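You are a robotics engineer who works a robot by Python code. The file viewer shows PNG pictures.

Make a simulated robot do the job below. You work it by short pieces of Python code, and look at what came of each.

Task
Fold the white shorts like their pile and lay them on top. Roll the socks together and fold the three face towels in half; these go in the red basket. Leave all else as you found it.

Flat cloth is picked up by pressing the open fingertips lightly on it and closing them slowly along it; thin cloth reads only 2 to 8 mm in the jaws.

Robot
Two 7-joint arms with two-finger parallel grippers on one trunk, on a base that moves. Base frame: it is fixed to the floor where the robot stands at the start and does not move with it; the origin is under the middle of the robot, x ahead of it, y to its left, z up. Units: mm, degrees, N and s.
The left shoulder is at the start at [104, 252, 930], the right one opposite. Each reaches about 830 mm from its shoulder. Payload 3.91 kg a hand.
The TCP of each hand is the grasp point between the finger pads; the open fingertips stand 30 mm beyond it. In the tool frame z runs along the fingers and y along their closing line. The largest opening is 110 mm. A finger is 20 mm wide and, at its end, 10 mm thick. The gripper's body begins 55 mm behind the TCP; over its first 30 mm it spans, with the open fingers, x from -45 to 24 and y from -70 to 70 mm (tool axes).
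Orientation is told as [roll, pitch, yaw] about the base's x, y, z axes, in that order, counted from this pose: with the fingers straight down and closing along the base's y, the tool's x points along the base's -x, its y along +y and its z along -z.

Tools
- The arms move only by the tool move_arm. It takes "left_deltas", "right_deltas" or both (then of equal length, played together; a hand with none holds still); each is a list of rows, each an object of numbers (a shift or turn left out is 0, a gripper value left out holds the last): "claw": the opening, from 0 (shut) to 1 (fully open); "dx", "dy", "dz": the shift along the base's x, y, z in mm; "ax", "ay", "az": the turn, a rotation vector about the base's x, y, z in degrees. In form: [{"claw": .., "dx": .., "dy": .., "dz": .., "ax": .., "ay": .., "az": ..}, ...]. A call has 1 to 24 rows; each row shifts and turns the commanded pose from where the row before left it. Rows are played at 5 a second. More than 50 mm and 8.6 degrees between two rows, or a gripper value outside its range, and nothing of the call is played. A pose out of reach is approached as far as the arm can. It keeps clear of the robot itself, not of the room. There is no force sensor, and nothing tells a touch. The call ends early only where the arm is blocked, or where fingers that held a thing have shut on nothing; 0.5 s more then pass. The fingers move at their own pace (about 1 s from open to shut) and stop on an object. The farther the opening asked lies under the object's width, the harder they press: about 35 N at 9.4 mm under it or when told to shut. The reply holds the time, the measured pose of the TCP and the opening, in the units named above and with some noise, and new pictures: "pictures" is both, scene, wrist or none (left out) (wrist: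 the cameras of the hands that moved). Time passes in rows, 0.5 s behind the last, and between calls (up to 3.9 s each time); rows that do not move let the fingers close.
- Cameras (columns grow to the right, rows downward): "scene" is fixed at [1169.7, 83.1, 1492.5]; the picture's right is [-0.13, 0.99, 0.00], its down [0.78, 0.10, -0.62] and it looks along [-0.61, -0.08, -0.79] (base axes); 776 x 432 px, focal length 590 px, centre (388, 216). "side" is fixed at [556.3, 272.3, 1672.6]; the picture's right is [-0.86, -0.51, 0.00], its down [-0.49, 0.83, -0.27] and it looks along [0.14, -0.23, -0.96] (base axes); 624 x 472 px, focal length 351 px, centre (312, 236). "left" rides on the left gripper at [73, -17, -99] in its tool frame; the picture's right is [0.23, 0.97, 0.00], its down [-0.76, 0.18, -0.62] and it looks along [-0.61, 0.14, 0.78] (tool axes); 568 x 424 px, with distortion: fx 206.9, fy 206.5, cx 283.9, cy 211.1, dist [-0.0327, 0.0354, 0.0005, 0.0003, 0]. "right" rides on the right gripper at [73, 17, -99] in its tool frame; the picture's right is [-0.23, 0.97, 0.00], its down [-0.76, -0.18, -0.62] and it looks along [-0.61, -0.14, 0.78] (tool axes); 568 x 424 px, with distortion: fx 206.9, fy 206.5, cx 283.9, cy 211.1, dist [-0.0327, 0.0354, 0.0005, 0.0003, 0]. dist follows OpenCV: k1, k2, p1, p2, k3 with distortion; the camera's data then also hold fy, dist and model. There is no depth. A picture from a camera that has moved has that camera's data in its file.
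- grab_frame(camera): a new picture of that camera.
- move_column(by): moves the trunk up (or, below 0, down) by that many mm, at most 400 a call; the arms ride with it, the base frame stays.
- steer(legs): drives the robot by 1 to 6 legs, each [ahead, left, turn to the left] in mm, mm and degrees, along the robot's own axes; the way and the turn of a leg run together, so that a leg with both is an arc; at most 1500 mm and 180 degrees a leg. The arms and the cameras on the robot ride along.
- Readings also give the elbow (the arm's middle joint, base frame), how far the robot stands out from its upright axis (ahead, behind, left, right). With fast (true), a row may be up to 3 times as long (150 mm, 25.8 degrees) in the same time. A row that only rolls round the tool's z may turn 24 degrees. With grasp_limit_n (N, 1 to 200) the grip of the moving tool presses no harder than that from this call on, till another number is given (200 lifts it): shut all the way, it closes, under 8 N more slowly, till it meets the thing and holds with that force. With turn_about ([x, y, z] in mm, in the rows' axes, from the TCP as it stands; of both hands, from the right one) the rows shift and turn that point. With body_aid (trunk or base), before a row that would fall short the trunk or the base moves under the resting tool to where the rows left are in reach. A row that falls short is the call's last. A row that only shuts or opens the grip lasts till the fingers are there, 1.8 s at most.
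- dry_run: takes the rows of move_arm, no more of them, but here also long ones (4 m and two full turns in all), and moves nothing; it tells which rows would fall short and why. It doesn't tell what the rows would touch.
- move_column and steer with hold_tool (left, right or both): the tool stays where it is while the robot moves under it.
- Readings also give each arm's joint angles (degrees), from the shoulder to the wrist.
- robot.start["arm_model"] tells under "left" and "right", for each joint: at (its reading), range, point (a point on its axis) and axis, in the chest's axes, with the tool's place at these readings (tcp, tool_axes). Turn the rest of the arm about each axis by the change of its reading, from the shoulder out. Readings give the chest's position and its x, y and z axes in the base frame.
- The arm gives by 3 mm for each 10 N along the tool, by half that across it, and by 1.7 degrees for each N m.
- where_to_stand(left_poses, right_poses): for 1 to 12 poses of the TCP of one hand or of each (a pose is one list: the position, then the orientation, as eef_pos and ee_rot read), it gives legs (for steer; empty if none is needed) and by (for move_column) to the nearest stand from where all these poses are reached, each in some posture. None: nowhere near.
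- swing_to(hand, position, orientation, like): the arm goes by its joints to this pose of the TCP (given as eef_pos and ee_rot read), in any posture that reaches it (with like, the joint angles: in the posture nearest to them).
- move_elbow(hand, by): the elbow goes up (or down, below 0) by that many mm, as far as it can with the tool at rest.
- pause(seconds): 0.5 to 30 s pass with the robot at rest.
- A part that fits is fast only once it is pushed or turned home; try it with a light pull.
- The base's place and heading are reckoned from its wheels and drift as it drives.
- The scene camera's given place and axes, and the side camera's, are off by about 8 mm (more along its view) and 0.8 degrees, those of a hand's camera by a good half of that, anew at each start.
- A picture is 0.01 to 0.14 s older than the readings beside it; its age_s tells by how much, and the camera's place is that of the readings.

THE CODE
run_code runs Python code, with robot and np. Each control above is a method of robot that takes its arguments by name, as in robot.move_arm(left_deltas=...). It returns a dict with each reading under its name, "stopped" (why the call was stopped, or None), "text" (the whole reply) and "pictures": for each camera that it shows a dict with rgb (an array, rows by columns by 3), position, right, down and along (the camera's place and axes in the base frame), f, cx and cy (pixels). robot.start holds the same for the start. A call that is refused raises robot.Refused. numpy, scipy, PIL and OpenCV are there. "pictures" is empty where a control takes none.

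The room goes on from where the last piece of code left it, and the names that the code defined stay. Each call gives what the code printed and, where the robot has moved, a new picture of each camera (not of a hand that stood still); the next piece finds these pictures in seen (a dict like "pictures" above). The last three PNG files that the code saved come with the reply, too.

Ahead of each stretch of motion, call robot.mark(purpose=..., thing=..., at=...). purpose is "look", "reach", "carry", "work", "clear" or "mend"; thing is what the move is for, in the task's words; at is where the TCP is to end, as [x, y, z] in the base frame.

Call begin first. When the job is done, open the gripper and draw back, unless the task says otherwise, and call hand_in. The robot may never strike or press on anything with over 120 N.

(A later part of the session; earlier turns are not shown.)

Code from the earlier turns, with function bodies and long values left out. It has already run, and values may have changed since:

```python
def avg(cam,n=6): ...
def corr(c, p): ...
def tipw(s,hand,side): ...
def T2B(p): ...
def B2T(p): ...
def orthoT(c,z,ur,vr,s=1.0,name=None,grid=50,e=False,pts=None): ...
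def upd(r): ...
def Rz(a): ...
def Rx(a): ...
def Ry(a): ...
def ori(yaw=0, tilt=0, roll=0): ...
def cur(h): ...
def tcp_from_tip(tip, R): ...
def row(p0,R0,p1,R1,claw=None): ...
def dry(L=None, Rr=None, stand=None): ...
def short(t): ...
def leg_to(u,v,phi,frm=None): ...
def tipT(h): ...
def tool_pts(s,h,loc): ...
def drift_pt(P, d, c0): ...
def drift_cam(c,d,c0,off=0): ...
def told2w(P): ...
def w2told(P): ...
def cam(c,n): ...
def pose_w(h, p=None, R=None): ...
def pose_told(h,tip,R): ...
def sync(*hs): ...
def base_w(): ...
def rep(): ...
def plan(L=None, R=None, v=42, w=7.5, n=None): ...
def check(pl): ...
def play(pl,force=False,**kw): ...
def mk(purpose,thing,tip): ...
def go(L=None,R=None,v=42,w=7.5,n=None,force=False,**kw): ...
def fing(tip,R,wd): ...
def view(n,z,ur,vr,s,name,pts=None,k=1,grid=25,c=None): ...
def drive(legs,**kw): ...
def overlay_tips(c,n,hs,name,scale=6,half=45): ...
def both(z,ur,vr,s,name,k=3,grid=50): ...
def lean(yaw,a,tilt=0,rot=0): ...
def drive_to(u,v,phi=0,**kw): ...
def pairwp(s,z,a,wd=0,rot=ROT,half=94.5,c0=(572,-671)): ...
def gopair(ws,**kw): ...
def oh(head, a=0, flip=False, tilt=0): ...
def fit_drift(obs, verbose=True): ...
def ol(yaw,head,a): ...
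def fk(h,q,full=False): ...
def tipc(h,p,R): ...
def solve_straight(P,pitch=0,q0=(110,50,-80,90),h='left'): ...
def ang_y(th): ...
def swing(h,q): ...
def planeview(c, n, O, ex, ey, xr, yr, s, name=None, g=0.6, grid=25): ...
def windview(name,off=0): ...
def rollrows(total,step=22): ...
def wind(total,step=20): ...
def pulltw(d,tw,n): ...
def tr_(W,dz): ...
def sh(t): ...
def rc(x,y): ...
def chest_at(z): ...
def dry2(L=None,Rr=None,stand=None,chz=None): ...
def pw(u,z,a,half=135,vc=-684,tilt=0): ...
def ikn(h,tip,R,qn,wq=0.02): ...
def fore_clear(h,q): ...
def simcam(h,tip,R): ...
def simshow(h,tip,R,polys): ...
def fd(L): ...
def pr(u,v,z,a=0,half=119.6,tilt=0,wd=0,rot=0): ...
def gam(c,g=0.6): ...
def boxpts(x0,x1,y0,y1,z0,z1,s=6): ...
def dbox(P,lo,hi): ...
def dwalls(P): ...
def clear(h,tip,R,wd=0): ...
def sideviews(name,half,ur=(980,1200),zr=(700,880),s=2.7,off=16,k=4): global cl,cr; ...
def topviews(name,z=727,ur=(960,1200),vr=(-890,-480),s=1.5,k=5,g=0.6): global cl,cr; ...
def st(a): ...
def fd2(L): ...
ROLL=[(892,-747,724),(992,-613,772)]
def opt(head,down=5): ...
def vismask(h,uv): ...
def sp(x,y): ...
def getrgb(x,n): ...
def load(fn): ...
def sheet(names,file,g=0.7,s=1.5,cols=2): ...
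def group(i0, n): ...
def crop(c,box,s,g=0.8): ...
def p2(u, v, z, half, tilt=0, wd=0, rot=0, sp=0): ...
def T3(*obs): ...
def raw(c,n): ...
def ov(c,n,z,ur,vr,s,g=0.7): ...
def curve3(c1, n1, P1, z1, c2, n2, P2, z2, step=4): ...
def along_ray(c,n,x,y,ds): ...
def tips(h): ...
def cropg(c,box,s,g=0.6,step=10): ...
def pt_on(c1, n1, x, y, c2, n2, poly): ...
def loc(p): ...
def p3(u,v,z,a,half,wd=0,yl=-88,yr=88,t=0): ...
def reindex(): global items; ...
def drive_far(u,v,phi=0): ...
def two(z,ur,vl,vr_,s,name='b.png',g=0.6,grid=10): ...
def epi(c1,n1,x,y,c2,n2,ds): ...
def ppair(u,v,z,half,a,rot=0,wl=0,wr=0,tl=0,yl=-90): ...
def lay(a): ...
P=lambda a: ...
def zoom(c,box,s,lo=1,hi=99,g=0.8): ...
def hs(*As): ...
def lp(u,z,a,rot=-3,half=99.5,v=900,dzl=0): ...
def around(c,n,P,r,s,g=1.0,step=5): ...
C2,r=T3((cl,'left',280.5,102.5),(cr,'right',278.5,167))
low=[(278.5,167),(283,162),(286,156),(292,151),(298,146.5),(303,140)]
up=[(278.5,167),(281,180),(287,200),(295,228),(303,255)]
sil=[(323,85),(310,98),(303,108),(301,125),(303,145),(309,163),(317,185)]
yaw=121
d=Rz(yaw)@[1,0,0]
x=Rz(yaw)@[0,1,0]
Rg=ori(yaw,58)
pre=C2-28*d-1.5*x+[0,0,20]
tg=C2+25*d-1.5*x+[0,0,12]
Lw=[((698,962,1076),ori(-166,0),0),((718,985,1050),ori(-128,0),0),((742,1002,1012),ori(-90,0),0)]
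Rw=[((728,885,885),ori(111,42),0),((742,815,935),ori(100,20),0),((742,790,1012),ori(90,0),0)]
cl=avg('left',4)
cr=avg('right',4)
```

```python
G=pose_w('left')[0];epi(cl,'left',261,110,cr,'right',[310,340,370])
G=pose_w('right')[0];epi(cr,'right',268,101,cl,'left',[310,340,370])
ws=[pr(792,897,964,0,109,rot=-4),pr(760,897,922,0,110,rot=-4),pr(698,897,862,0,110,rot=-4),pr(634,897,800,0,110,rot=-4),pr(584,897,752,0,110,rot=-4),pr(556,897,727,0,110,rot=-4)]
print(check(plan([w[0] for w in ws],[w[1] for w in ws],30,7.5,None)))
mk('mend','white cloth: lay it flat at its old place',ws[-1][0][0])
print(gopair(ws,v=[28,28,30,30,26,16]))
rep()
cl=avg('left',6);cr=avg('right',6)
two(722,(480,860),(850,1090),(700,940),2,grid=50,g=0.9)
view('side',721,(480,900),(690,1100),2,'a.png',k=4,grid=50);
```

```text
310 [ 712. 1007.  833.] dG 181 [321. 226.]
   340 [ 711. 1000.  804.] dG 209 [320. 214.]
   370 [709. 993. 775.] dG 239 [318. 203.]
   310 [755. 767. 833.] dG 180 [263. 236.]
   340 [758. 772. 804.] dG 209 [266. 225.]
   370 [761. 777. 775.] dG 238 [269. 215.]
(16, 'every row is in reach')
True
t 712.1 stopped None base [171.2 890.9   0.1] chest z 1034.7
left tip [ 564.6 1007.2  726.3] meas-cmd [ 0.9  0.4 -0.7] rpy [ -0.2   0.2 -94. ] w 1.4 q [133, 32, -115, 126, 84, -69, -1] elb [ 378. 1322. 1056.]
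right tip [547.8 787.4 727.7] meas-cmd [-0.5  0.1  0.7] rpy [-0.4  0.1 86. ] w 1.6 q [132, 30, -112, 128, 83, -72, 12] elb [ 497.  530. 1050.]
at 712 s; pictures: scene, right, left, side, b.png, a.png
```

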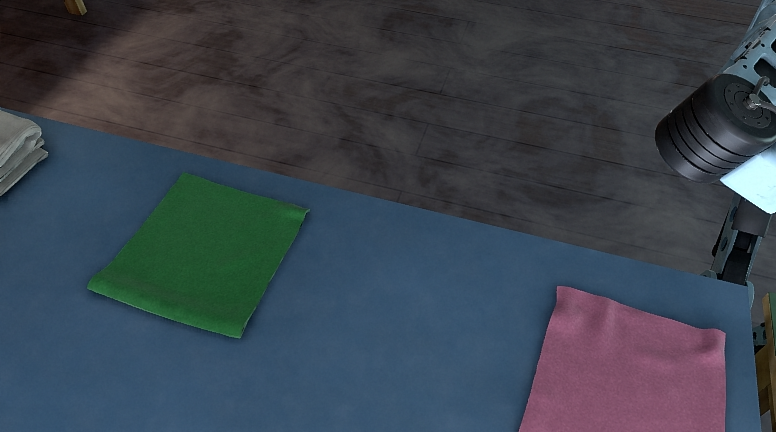

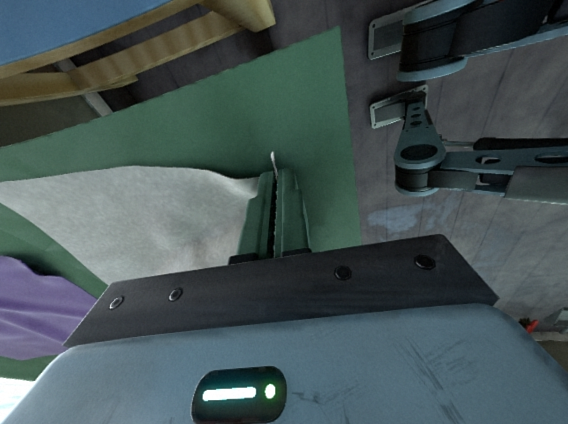

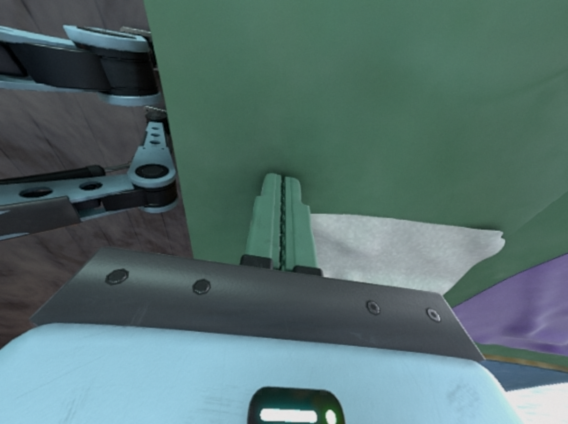

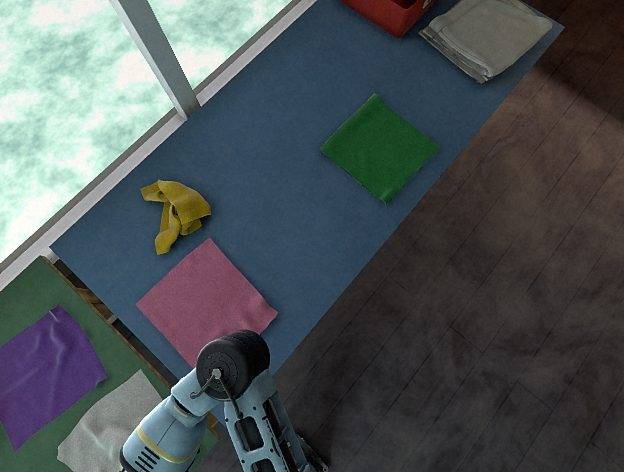

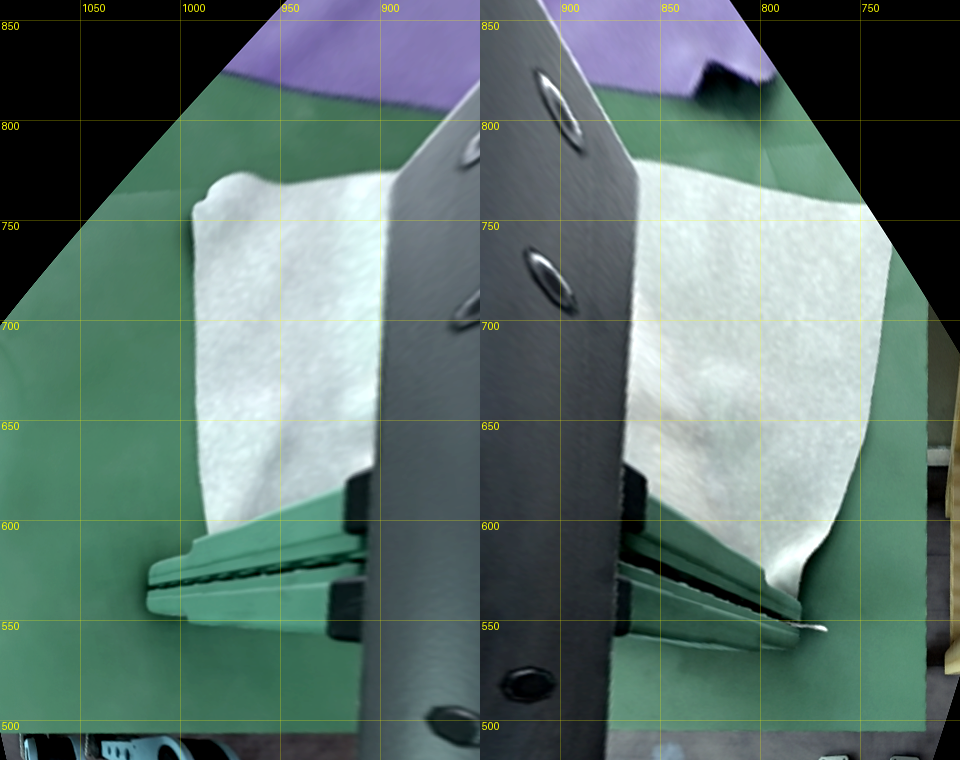

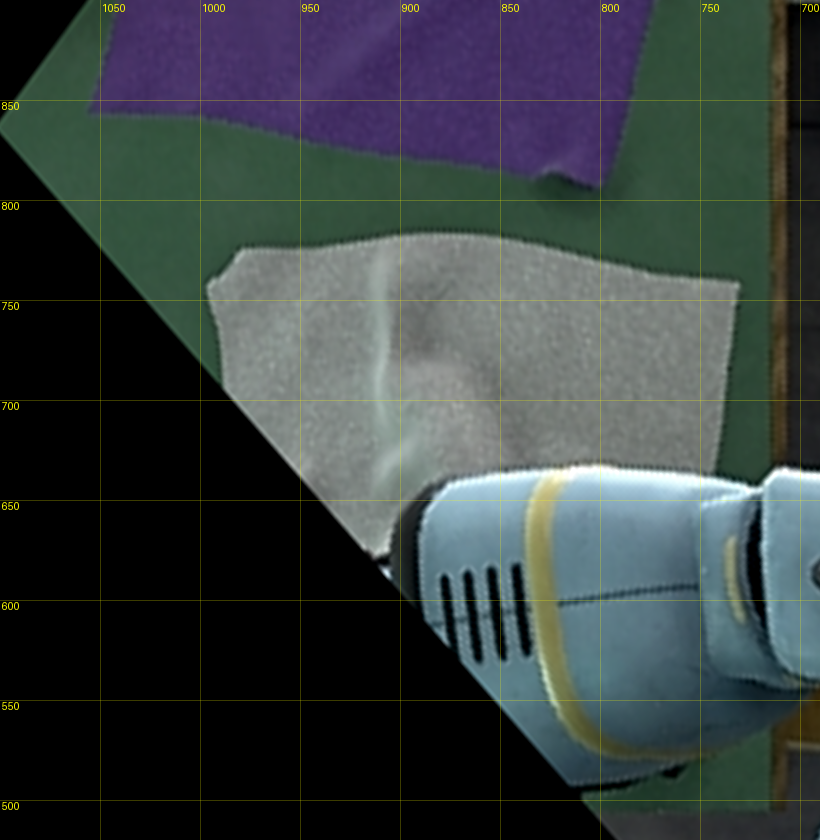

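```python
RL=ori(-92,0);RR=ori(88,0)
Lw=[((552,1030,726),RL,0),((546,1030,726),RL,22),((526,1028,728),RL,30),((524,1035,790),ori(-90,0),34),((600,1050,900),ori(-75,0),40)]
Rw=[((541,804,727),RR,0),((535,800,727),RR,22),((515,792,728),RR,30),((515,785,790),ori(85,0),34),((600,760,900),ori(65,0),40)]
mk('mend','white cloth: let go and draw back',(600,1050,900))
print(go(L=Lw,R=Rw,v=[12,10,12,30,42],n=[2,2,2,2,3]))
rep()
cl=avg('left',6);cr=avg('right',6)
two(722,(480,1120),(700,1120),(700,1120),1.4,grid=50,g=0.9)
```

```text
True
t 715.5 stopped None base [171.1 891.    0.1] chest z 1035.4
left tip [ 600.1 1050.6  899.3] meas-cmd [ 0.1  0.6 -0.7] rpy [ -0.1  -0.1 -74.9] w 40.0 q [151, 42, -104, 121, 109, -84, 1] elb [ 318. 1362. 1137.]
right tip [599.2 759.6 900.7] meas-cmd [-0.8 -0.4  0.7] rpy [-0.2  0.2 64.9] w 40.0 q [148, 37, -99, 119, 109, -86, 15] elb [ 463.  493. 1135.]
at 716 s; pictures: scene, right, left, side, b.png
```

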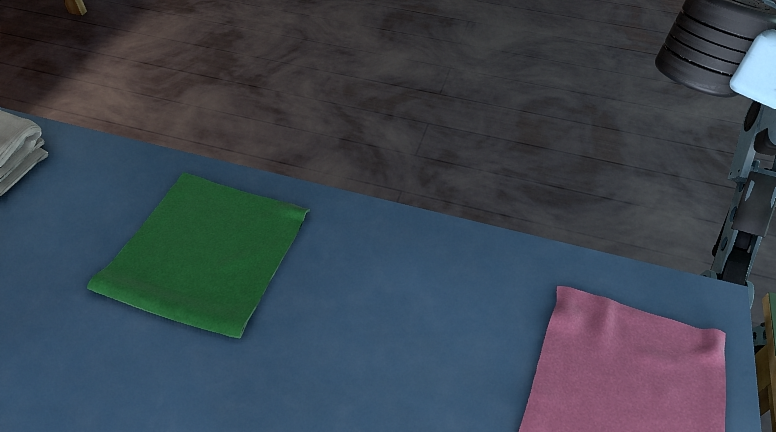

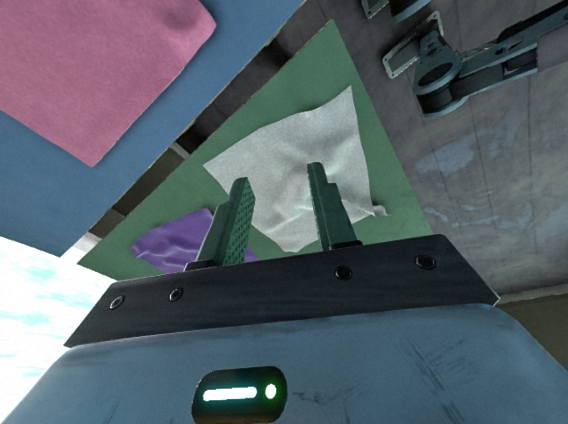

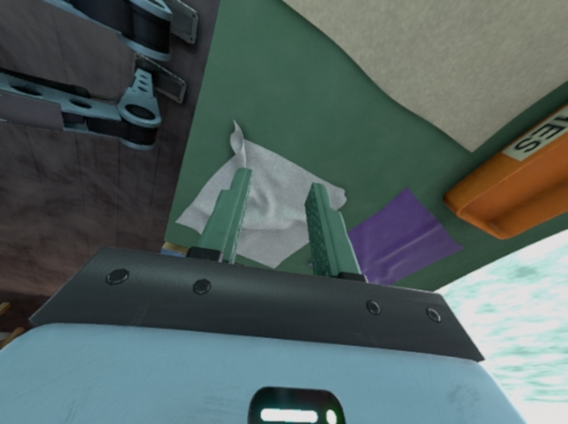

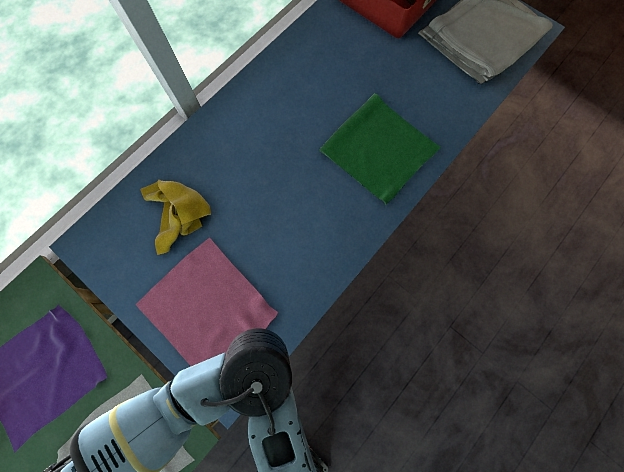

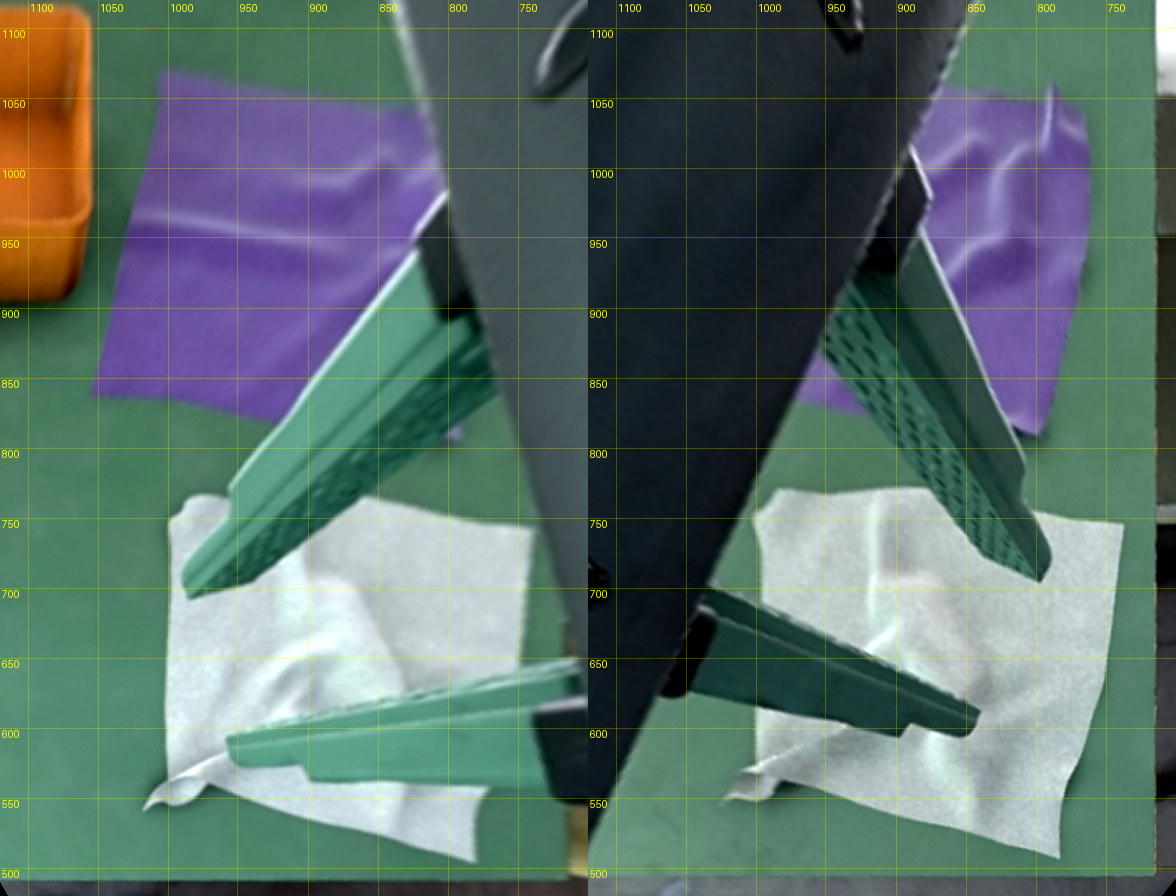

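```python
mk('reach','pink face towel',(738,617,800))
drive_to(238,505,0)
rep()
cl=avg('left',6);cr=avg('right',6)
two(723,(480,1200),(330,760),(260,690),1.3,grid=50,g=0.8)
```

```text
t 719.5 stopped None base [233.  516.5  -0.3] chest z 1035.4
left tip [664.4 675.  899.1] meas-cmd [0. 0. 0.] rpy [ -0.1  -0.1 -75.2] w 40.0 q [151, 42, -104, 121, 109, -84, 1] elb [ 437. 1000. 1137.]
right tip [661.6 384.  900.3] meas-cmd [0. 0. 0.] rpy [-0.2  0.2 64.7] w 40.0 q [148, 37, -99, 119, 109, -86, 15] elb [ 577.  130. 1135.]
at 719 s; pictures: scene, right, left, side, b.png
```

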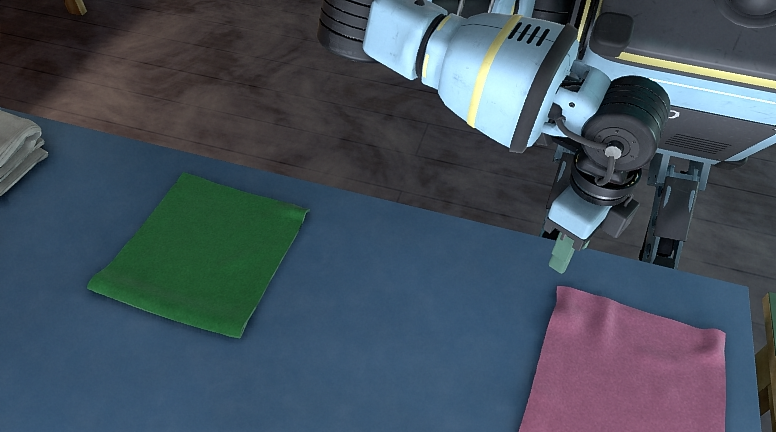

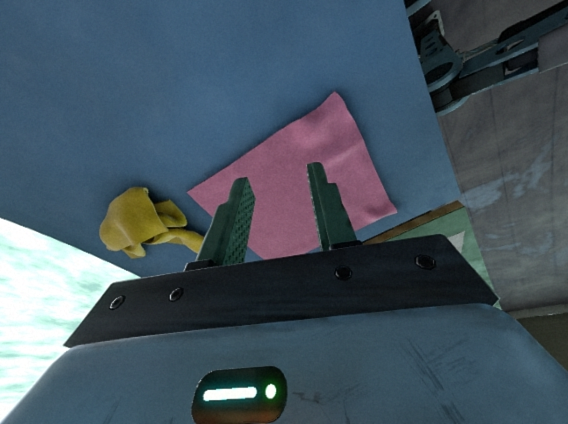

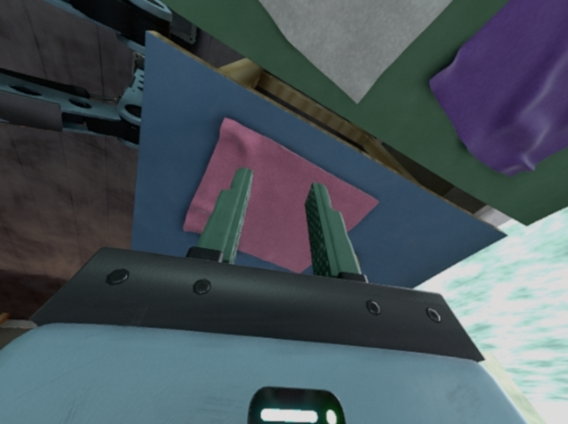

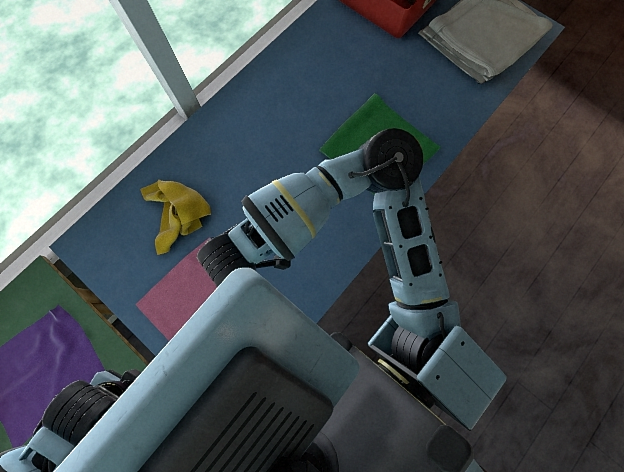

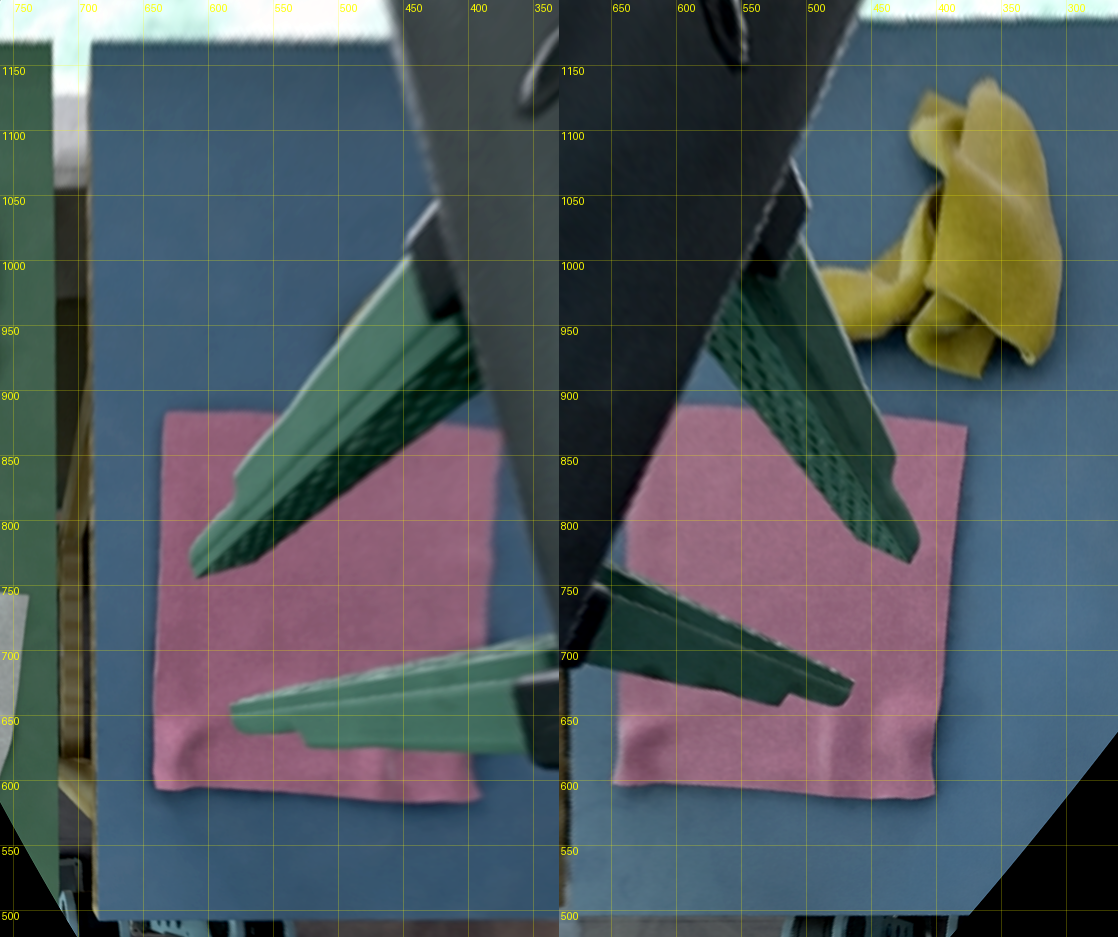

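```python
uc,vc_,hf,rt=734.6,513.3,105,-2.1
mk('reach','pink face towel',pr(uc,vc_,722,0,hf,rot=rt)[0][0])
print(gopair([pr(uc-8,vc_,790,0,hf+4,wd=52,rot=rt),pr(uc,vc_,745,0,hf,wd=52,rot=rt),pr(uc,vc_,722,0,hf,wd=52,rot=rt),pr(uc,vc_,722,0,hf,wd=0,rot=rt),pr(uc,vc_,722,0,hf,wd=0,rot=rt)],v=[42,28,12,10,10],n=[1,2,2,8,1]))
rep()
cl=avg('left',6);cr=avg('right',6)
two(724,(560,920),(520,700),(330,510),2.4,grid=25,g=0.8)
```

```text
True
t 738.6 stopped None base [233.1 516.3  -0.3] chest z 1035.4
left tip [738.7 617.  724.7] meas-cmd [ 0.2 -1.2  2.7] rpy [  0.2  -0.1 -92.2] w 7.6 q [130, 27, -111, 102, 91, -70, -18] elb [ 514.  933. 1043.]
right tip [731.  408.4 725.6] meas-cmd [0.2 0.1 3.6] rpy [-0.  -0.1 87.9] w 6.4 q [129, 28, -108, 103, 90, -73, -14] elb [ 615.  181. 1037.]
at 739 s; pictures: scene, right, left, side, b.png
```

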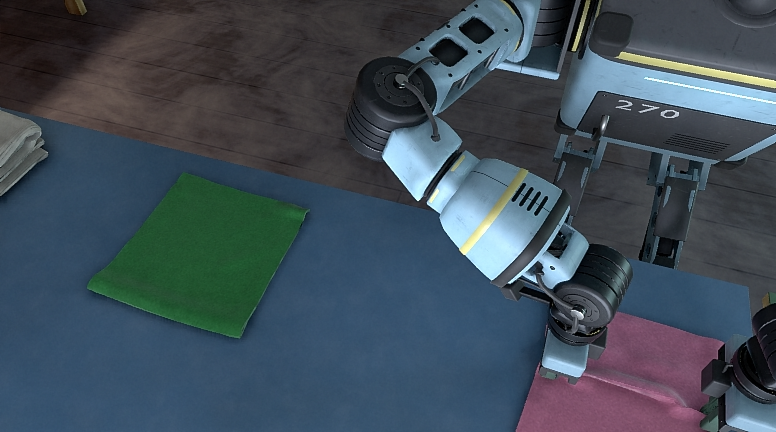

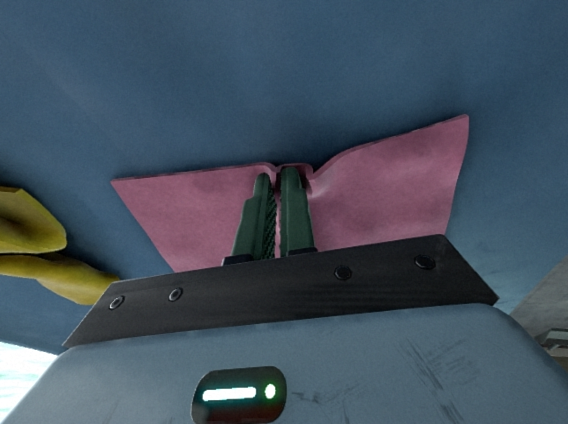

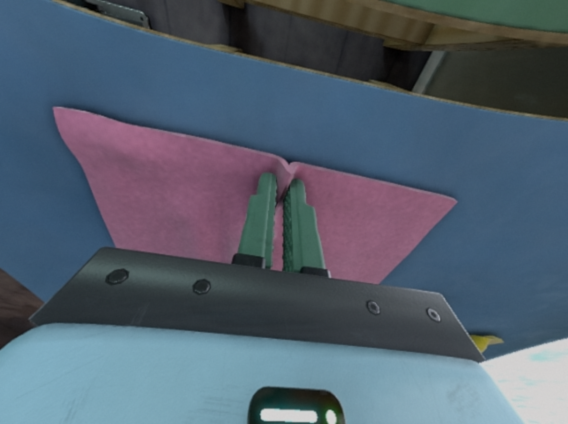

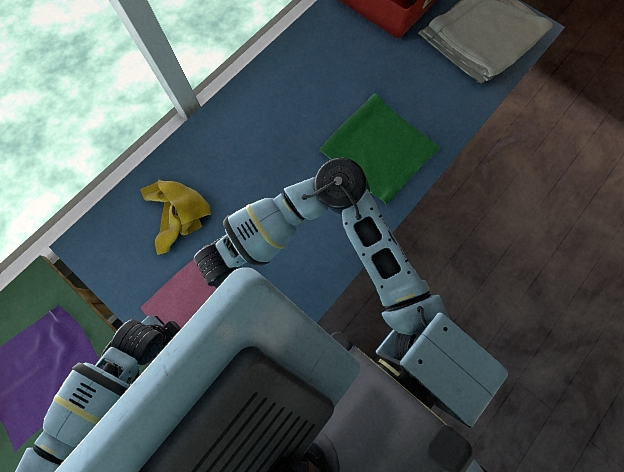

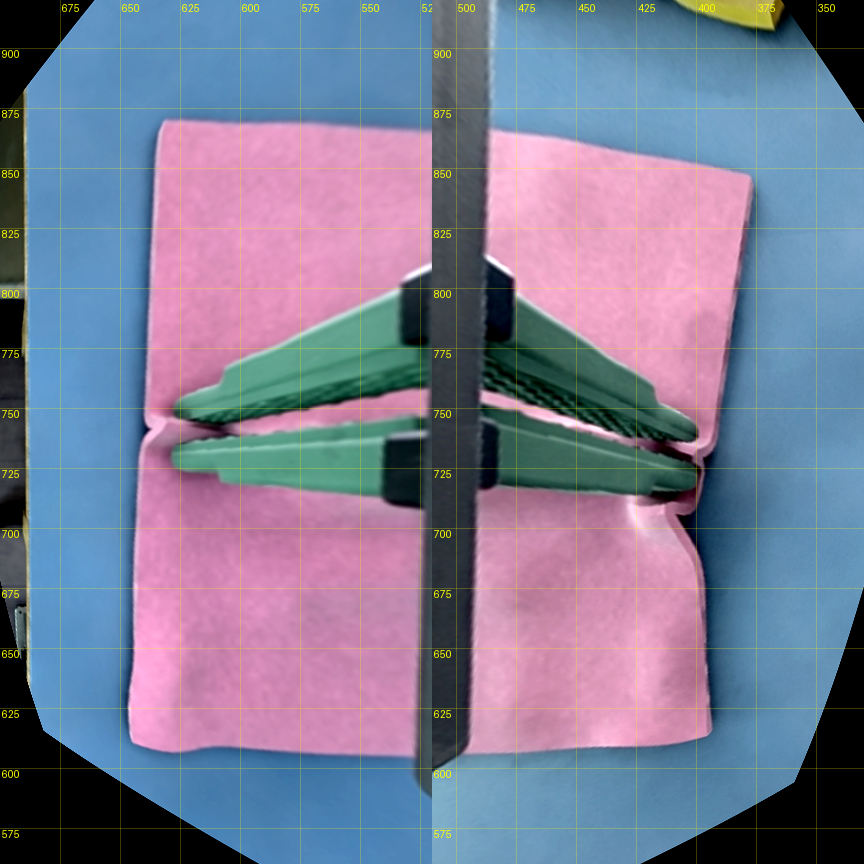

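```python
bw=base_w()
mk('work','pink face towel: fold it in half',pr(bw[0]+520,bw[1],1000,18,hf)[0][0])
print(gopair([pr(uc,vc_,770,0,hf,rot=rt),pr(uc,vc_,865,0,hf,rot=rt),pr(bw[0]+520,bw[1]-10,1000,18,hf)],v=[16,28,36]))
rep()
cl=avg('left',3);cr=avg('right',3)
hs(cropg(cl,(200,45,360,275),4,g=0.8),cropg(cr,(200,45,360,275),4,g=0.8)).save('w.png')
```

```text
True
t 741.9 stopped None base [233.1 516.3  -0.3] chest z 1035.1
left tip [ 753.   610.2 1000.3] meas-cmd [-0.1 -1.1  0.3] rpy [ 18.    0.  -89.8] w 4.0 q [153, 30, -93, 105, 100, -90, -14] elb [ 473.  939. 1169.]
right tip [ 753.4  400.6 1000.2] meas-cmd [ 0.3 -0.7  0.2] rpy [-18.1   0.   89.9] w 6.2 q [153, 32, -92, 105, 100, -91, -16] elb [ 573.  157. 1168.]
at 743 s; pictures: scene, right, left, side, w.png
```

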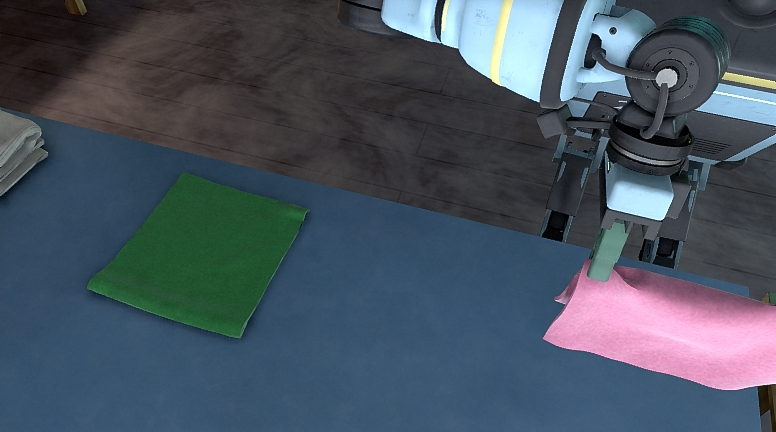

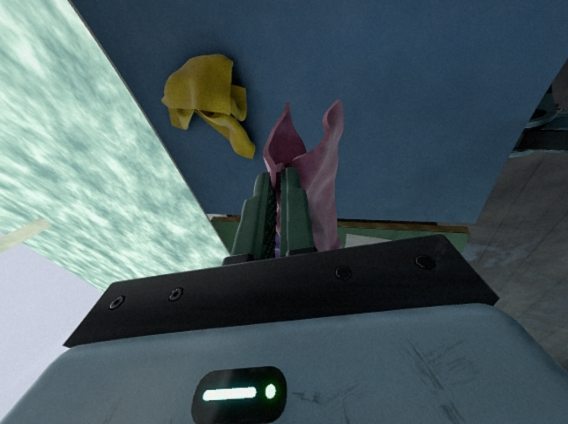

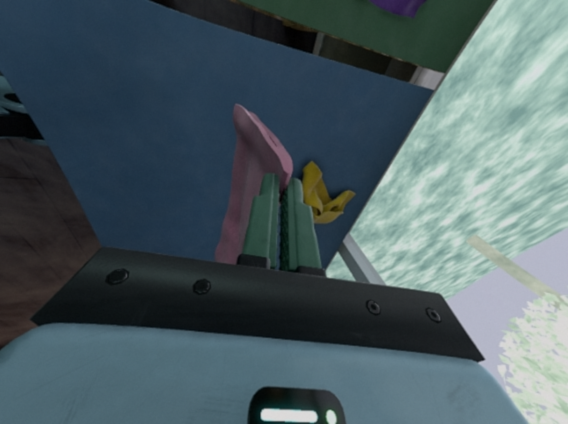

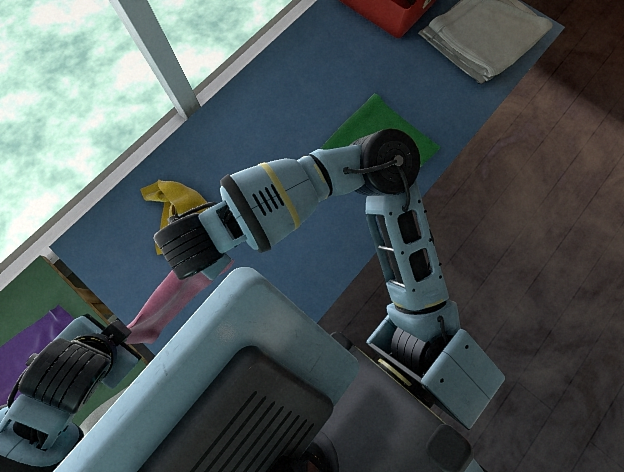

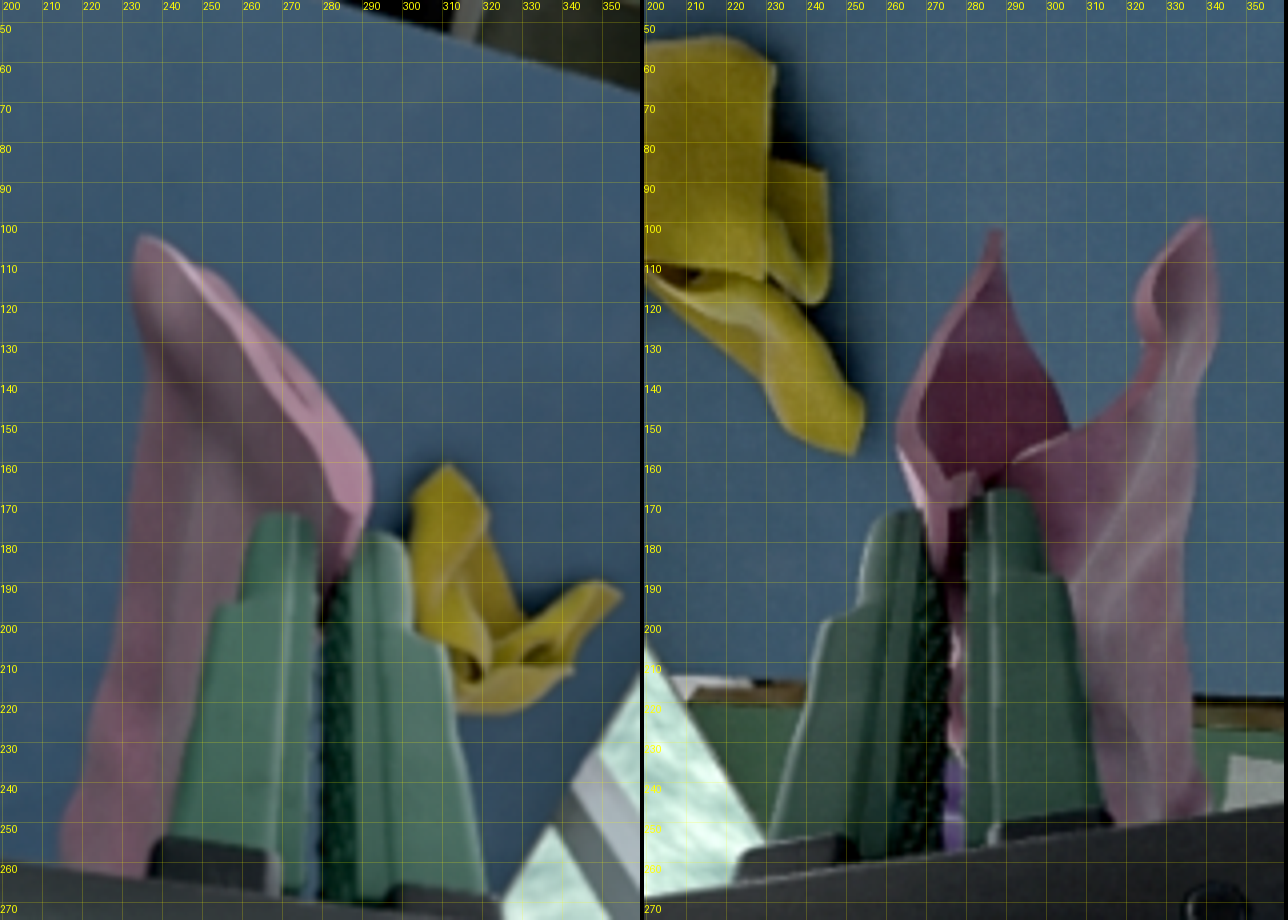

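```python
mk('carry','pink face towel',(840,-540,1000))
drive_to(316,-640,0)
rep()
cl=avg('left',5);cr=avg('right',5)
two(823,(780,1230),(-900,-440),(-920,-460),1.5,grid=50,g=0.7)
```

```text
t 753.5 stopped None base [ 311.1 -615.6    0.3] chest z 1035.1
left tip [ 831.3 -515.1  999.6] meas-cmd [0. 0. 0.] rpy [ 17.9   0.  -89.1] w 4.0 q [153, 30, -93, 106, 100, -90, -14] elb [ 707. -166. 1169.]
right tip [ 835.1 -725.2 1000. ] meas-cmd [0. 0. 0.] rpy [-18.1   0.   90.6] w 6.2 q [153, 32, -92, 105, 100, -91, -16] elb [ 818. -948. 1168.]
at 756 s; pictures: scene, right, left, side, b.png
```

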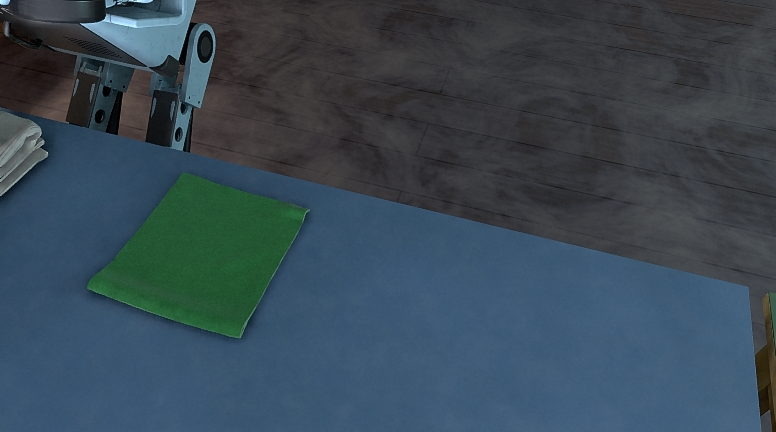

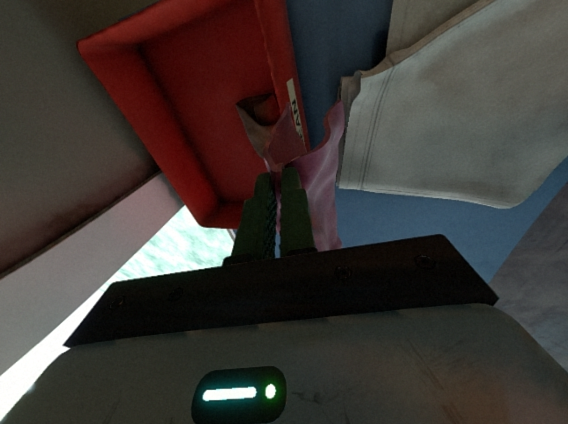

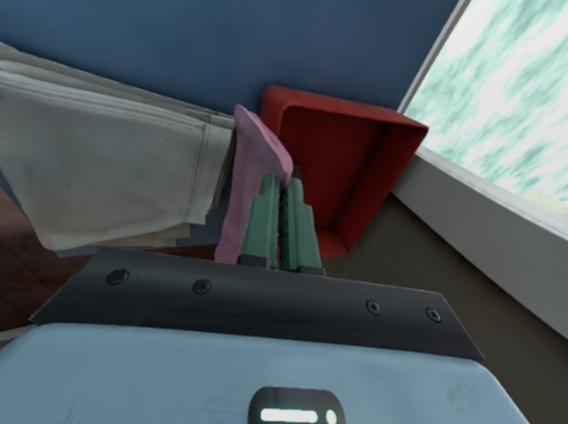

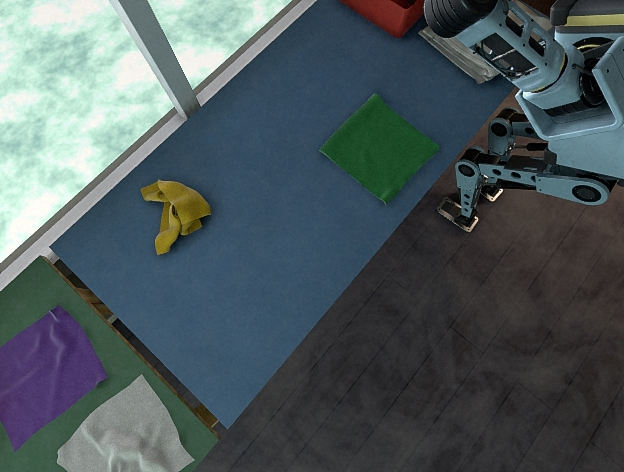

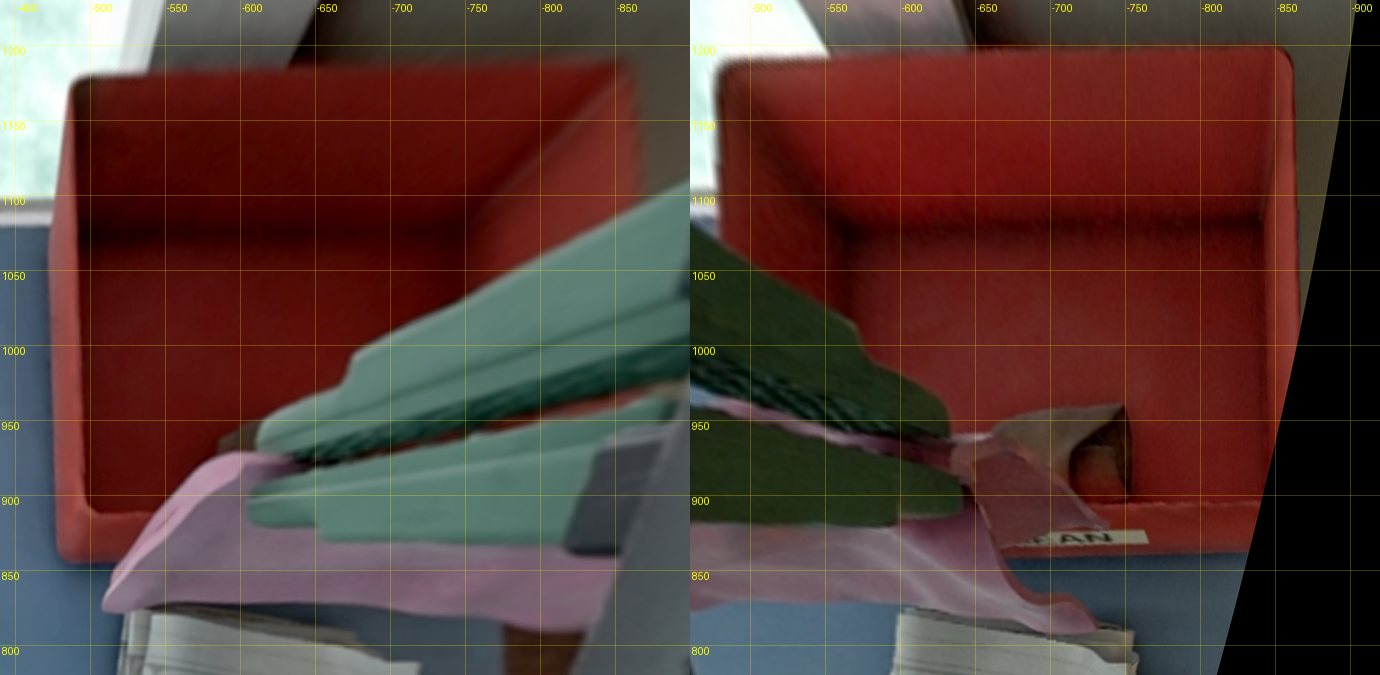

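```python
fd([(cl,'left',(1181,-486,823),(1178,-494)),(cr,'right',(1200,-862,823),(1178,-872)),(cr,'right',(1191,-478,823),(1178,-494)),(cl,'left',(1190,-864,823),(1178,-872)),(cl,'left',(881,-489,823),(875,-494))])
rep()
two(823,(780,1230),(-900,-440),(-920,-460),1.5,grid=50,g=0.6)
def bpath(vc,dz=0,du=0,hf=105):
    return [pr(1085,vc,985,44,hf,-5),pr(1132,vc,940,50,hf,-5),pr(1152,vc,858+dz,52,hf,-5),
            pr(1132,vc,838+dz,48,hf,-5),pr(1098,vc,806+dz,43,hf,-5),pr(1070+du,vc,778+dz,39,hf,-6),pr(1050+du,vc,757+dz,33,hf,-8),pr(1038+du,vc,745+dz,27,hf,-9)]
for w in bpath(-682): print(w[0][0].round(),clear('left',*w[0][:2],6),clear('right',*w[1][:2],6))
print(ROLL)
```

```text
drift [-110.53   15.     -9.31] was [-102.5    5.9    0. ] -8.16 res [-4.1 -2.   7.3 -0.3  6.   5.8 -2.7 -2.1 -1.1  1. ]
t 753.5 stopped None base [ 301.6 -608.1   -0.9] chest z 1035.1
left tip [ 823.7 -518.1  999.6] meas-cmd [0. 0. 0.] rpy [ 17.9   0.  -90.3] w 4.0 q [153, 30, -93, 106, 100, -90, -14] elb [ 707. -166. 1169.]
right tip [ 823.3 -728.2 1000. ] meas-cmd [0. 0. 0.] rpy [-18.1   0.   89.4] w 6.2 q [153, 32, -92, 105, 100, -91, -16] elb [ 818. -948. 1168.]
[1085. -577.  985.] {'body': 185, 'cam': 228, 'fing': 167, 'cyl': 243, 'wrist': 268, 'roll': 220, 'low': 975, 'umax': 1096} {'body': 185, 'cam': 228, 'fing': 167, 'cyl': 243, 'wrist': 268, 'roll': 221, 'low': 975, 'umax': 1096}
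[1132. -577.  940.] {'body': 132, 'cam': 170, 'fing': 116, 'cyl': 190, 'wrist': 215, 'roll': 167, 'low': 929, 'umax': 1142} {'body': 132, 'cam': 170, 'fing': 116, 'cyl': 190, 'wrist': 215, 'roll': 167, 'low': 929, 'umax': 1142}
[1152. -577.  858.] {'body': 68, 'cam': 84, 'fing': 36, 'cyl': 114, 'wrist': 139, 'roll': 94, 'low': 846, 'umax': 1162} {'body': 68, 'cam': 84, 'fing': 36, 'cyl': 114, 'wrist': 139, 'roll': 94, 'low': 846, 'umax': 1162}
[1132. -577.  838.] {'body': 64, 'cam': 73, 'fing': 39, 'cyl': 104, 'wrist': 127, 'roll': 73, 'low': 827, 'umax': 1143} {'body': 64, 'cam': 73, 'fing': 39, 'cyl': 104, 'wrist': 127, 'roll': 73, 'low': 827, 'umax': 1143}
[1098. -577.  806.] {'body': 60, 'cam': 51, 'fing': 61, 'cyl': 87, 'wrist': 102, 'roll': 44, 'low': 796, 'umax': 1110} {'body': 60, 'cam': 51, 'fing': 61, 'cyl': 87, 'wrist': 102, 'roll': 44, 'low': 796, 'umax': 1110}
[1070. -577.  778.] {'body': 47, 'cam': 32, 'fing': 67, 'cyl': 74, 'wrist': 79, 'roll': 23, 'low': 769, 'umax': 1082} {'body': 47, 'cam': 32, 'fing': 67, 'cyl': 74, 'wrist': 79, 'roll': 23, 'low': 769, 'umax': 1082}
[1050. -577.  757.] {'body': 33, 'cam': 26, 'fing': 67, 'cyl': 62, 'wrist': 72, 'roll': 12, 'low': 749, 'umax': 1063} {'body': 33, 'cam': 26, 'fing': 67, 'cyl': 62, 'wrist': 72, 'roll': 12, 'low': 749, 'umax': 1063}
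[1038. -577.  745.] {'body': 32, 'cam': 25, 'fing': 67, 'cyl': 61, 'wrist': 75, 'roll': 10, 'low': 738, 'umax': 1052} {'body': 32, 'cam': 25, 'fing': 67, 'cyl': 61, 'wrist': 75, 'roll': 10, 'low': 738, 'umax': 1052}
[(892, -747, 724), (992, -613, 772)]
at 756 s; pictures: b.png
```

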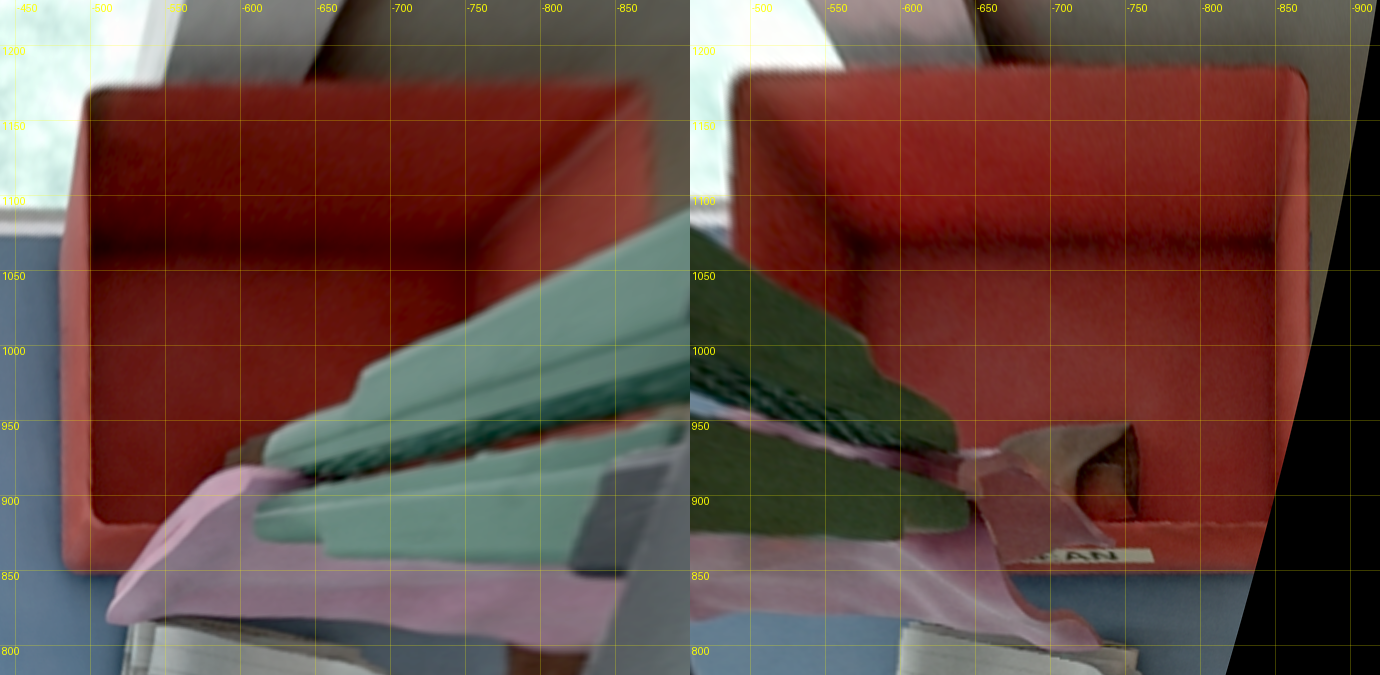

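```python
ws=bpath(-680)
print(check(plan([w[0] for w in ws],[w[1] for w in ws],36,7.5,None)))
for chz in(1035,950):
    print(chz,dry2([w[0] for w in ws],[w[1] for w in ws],base_w(),chz))
```

```text
(20, 'every row is in reach')
1035 every row is in reach
950 every row is in reach
at 756 s; pictures: scene, side
```

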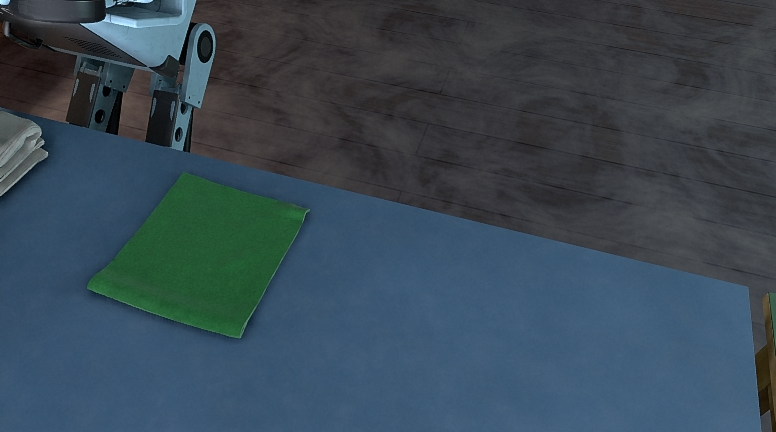

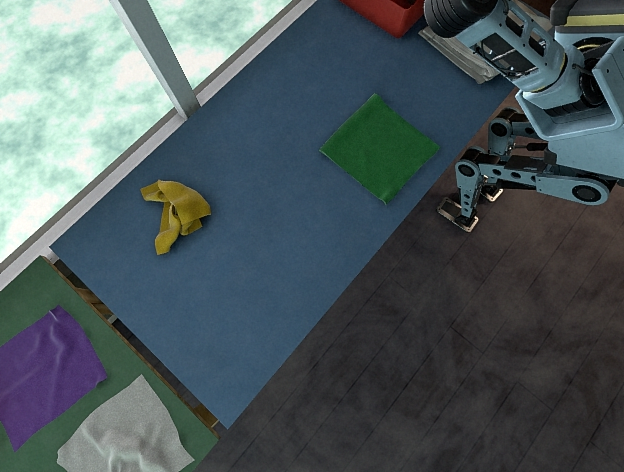

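```python
vb=-680
mk('carry','pink face towel',pr(1038,vb,745,27,hf,-9)[0][0])
print(gopair([pr(1070,vb,988,42,hf,-5),pr(1120,vb,940,50,hf,-5),pr(1148,vb,868,52,hf,-5)],v=[42,28,22]))
rep()
cl=avg('left',5);cr=avg('right',5)
hs(cropg(cl,(130,40,370,275),3.5,g=0.45,step=20),cropg(cr,(190,40,430,275),3.5,g=0.45,step=20)).save('w.png')
```

```text
True
t 758.9 stopped None base [ 301.5 -608.1   -0.9] chest z 1035.4
left tip [1147.8 -575.   868. ] meas-cmd [-0.2  0.   0. ] rpy [ 52.1   3.2 -86.1] w 4.0 q [128, -5, -108, 36, 60, -51, -28] elb [ 796. -349. 1034.]
right tip [1147.2 -784.8  868.6] meas-cmd [-0.8  0.2  0.6] rpy [-52.1   3.   86. ] w 6.2 q [130, 15, -106, 54, 57, -48, -30] elb [ 869. -848. 1046.]
at 759 s; pictures: scene, right, left, side, w.png
```

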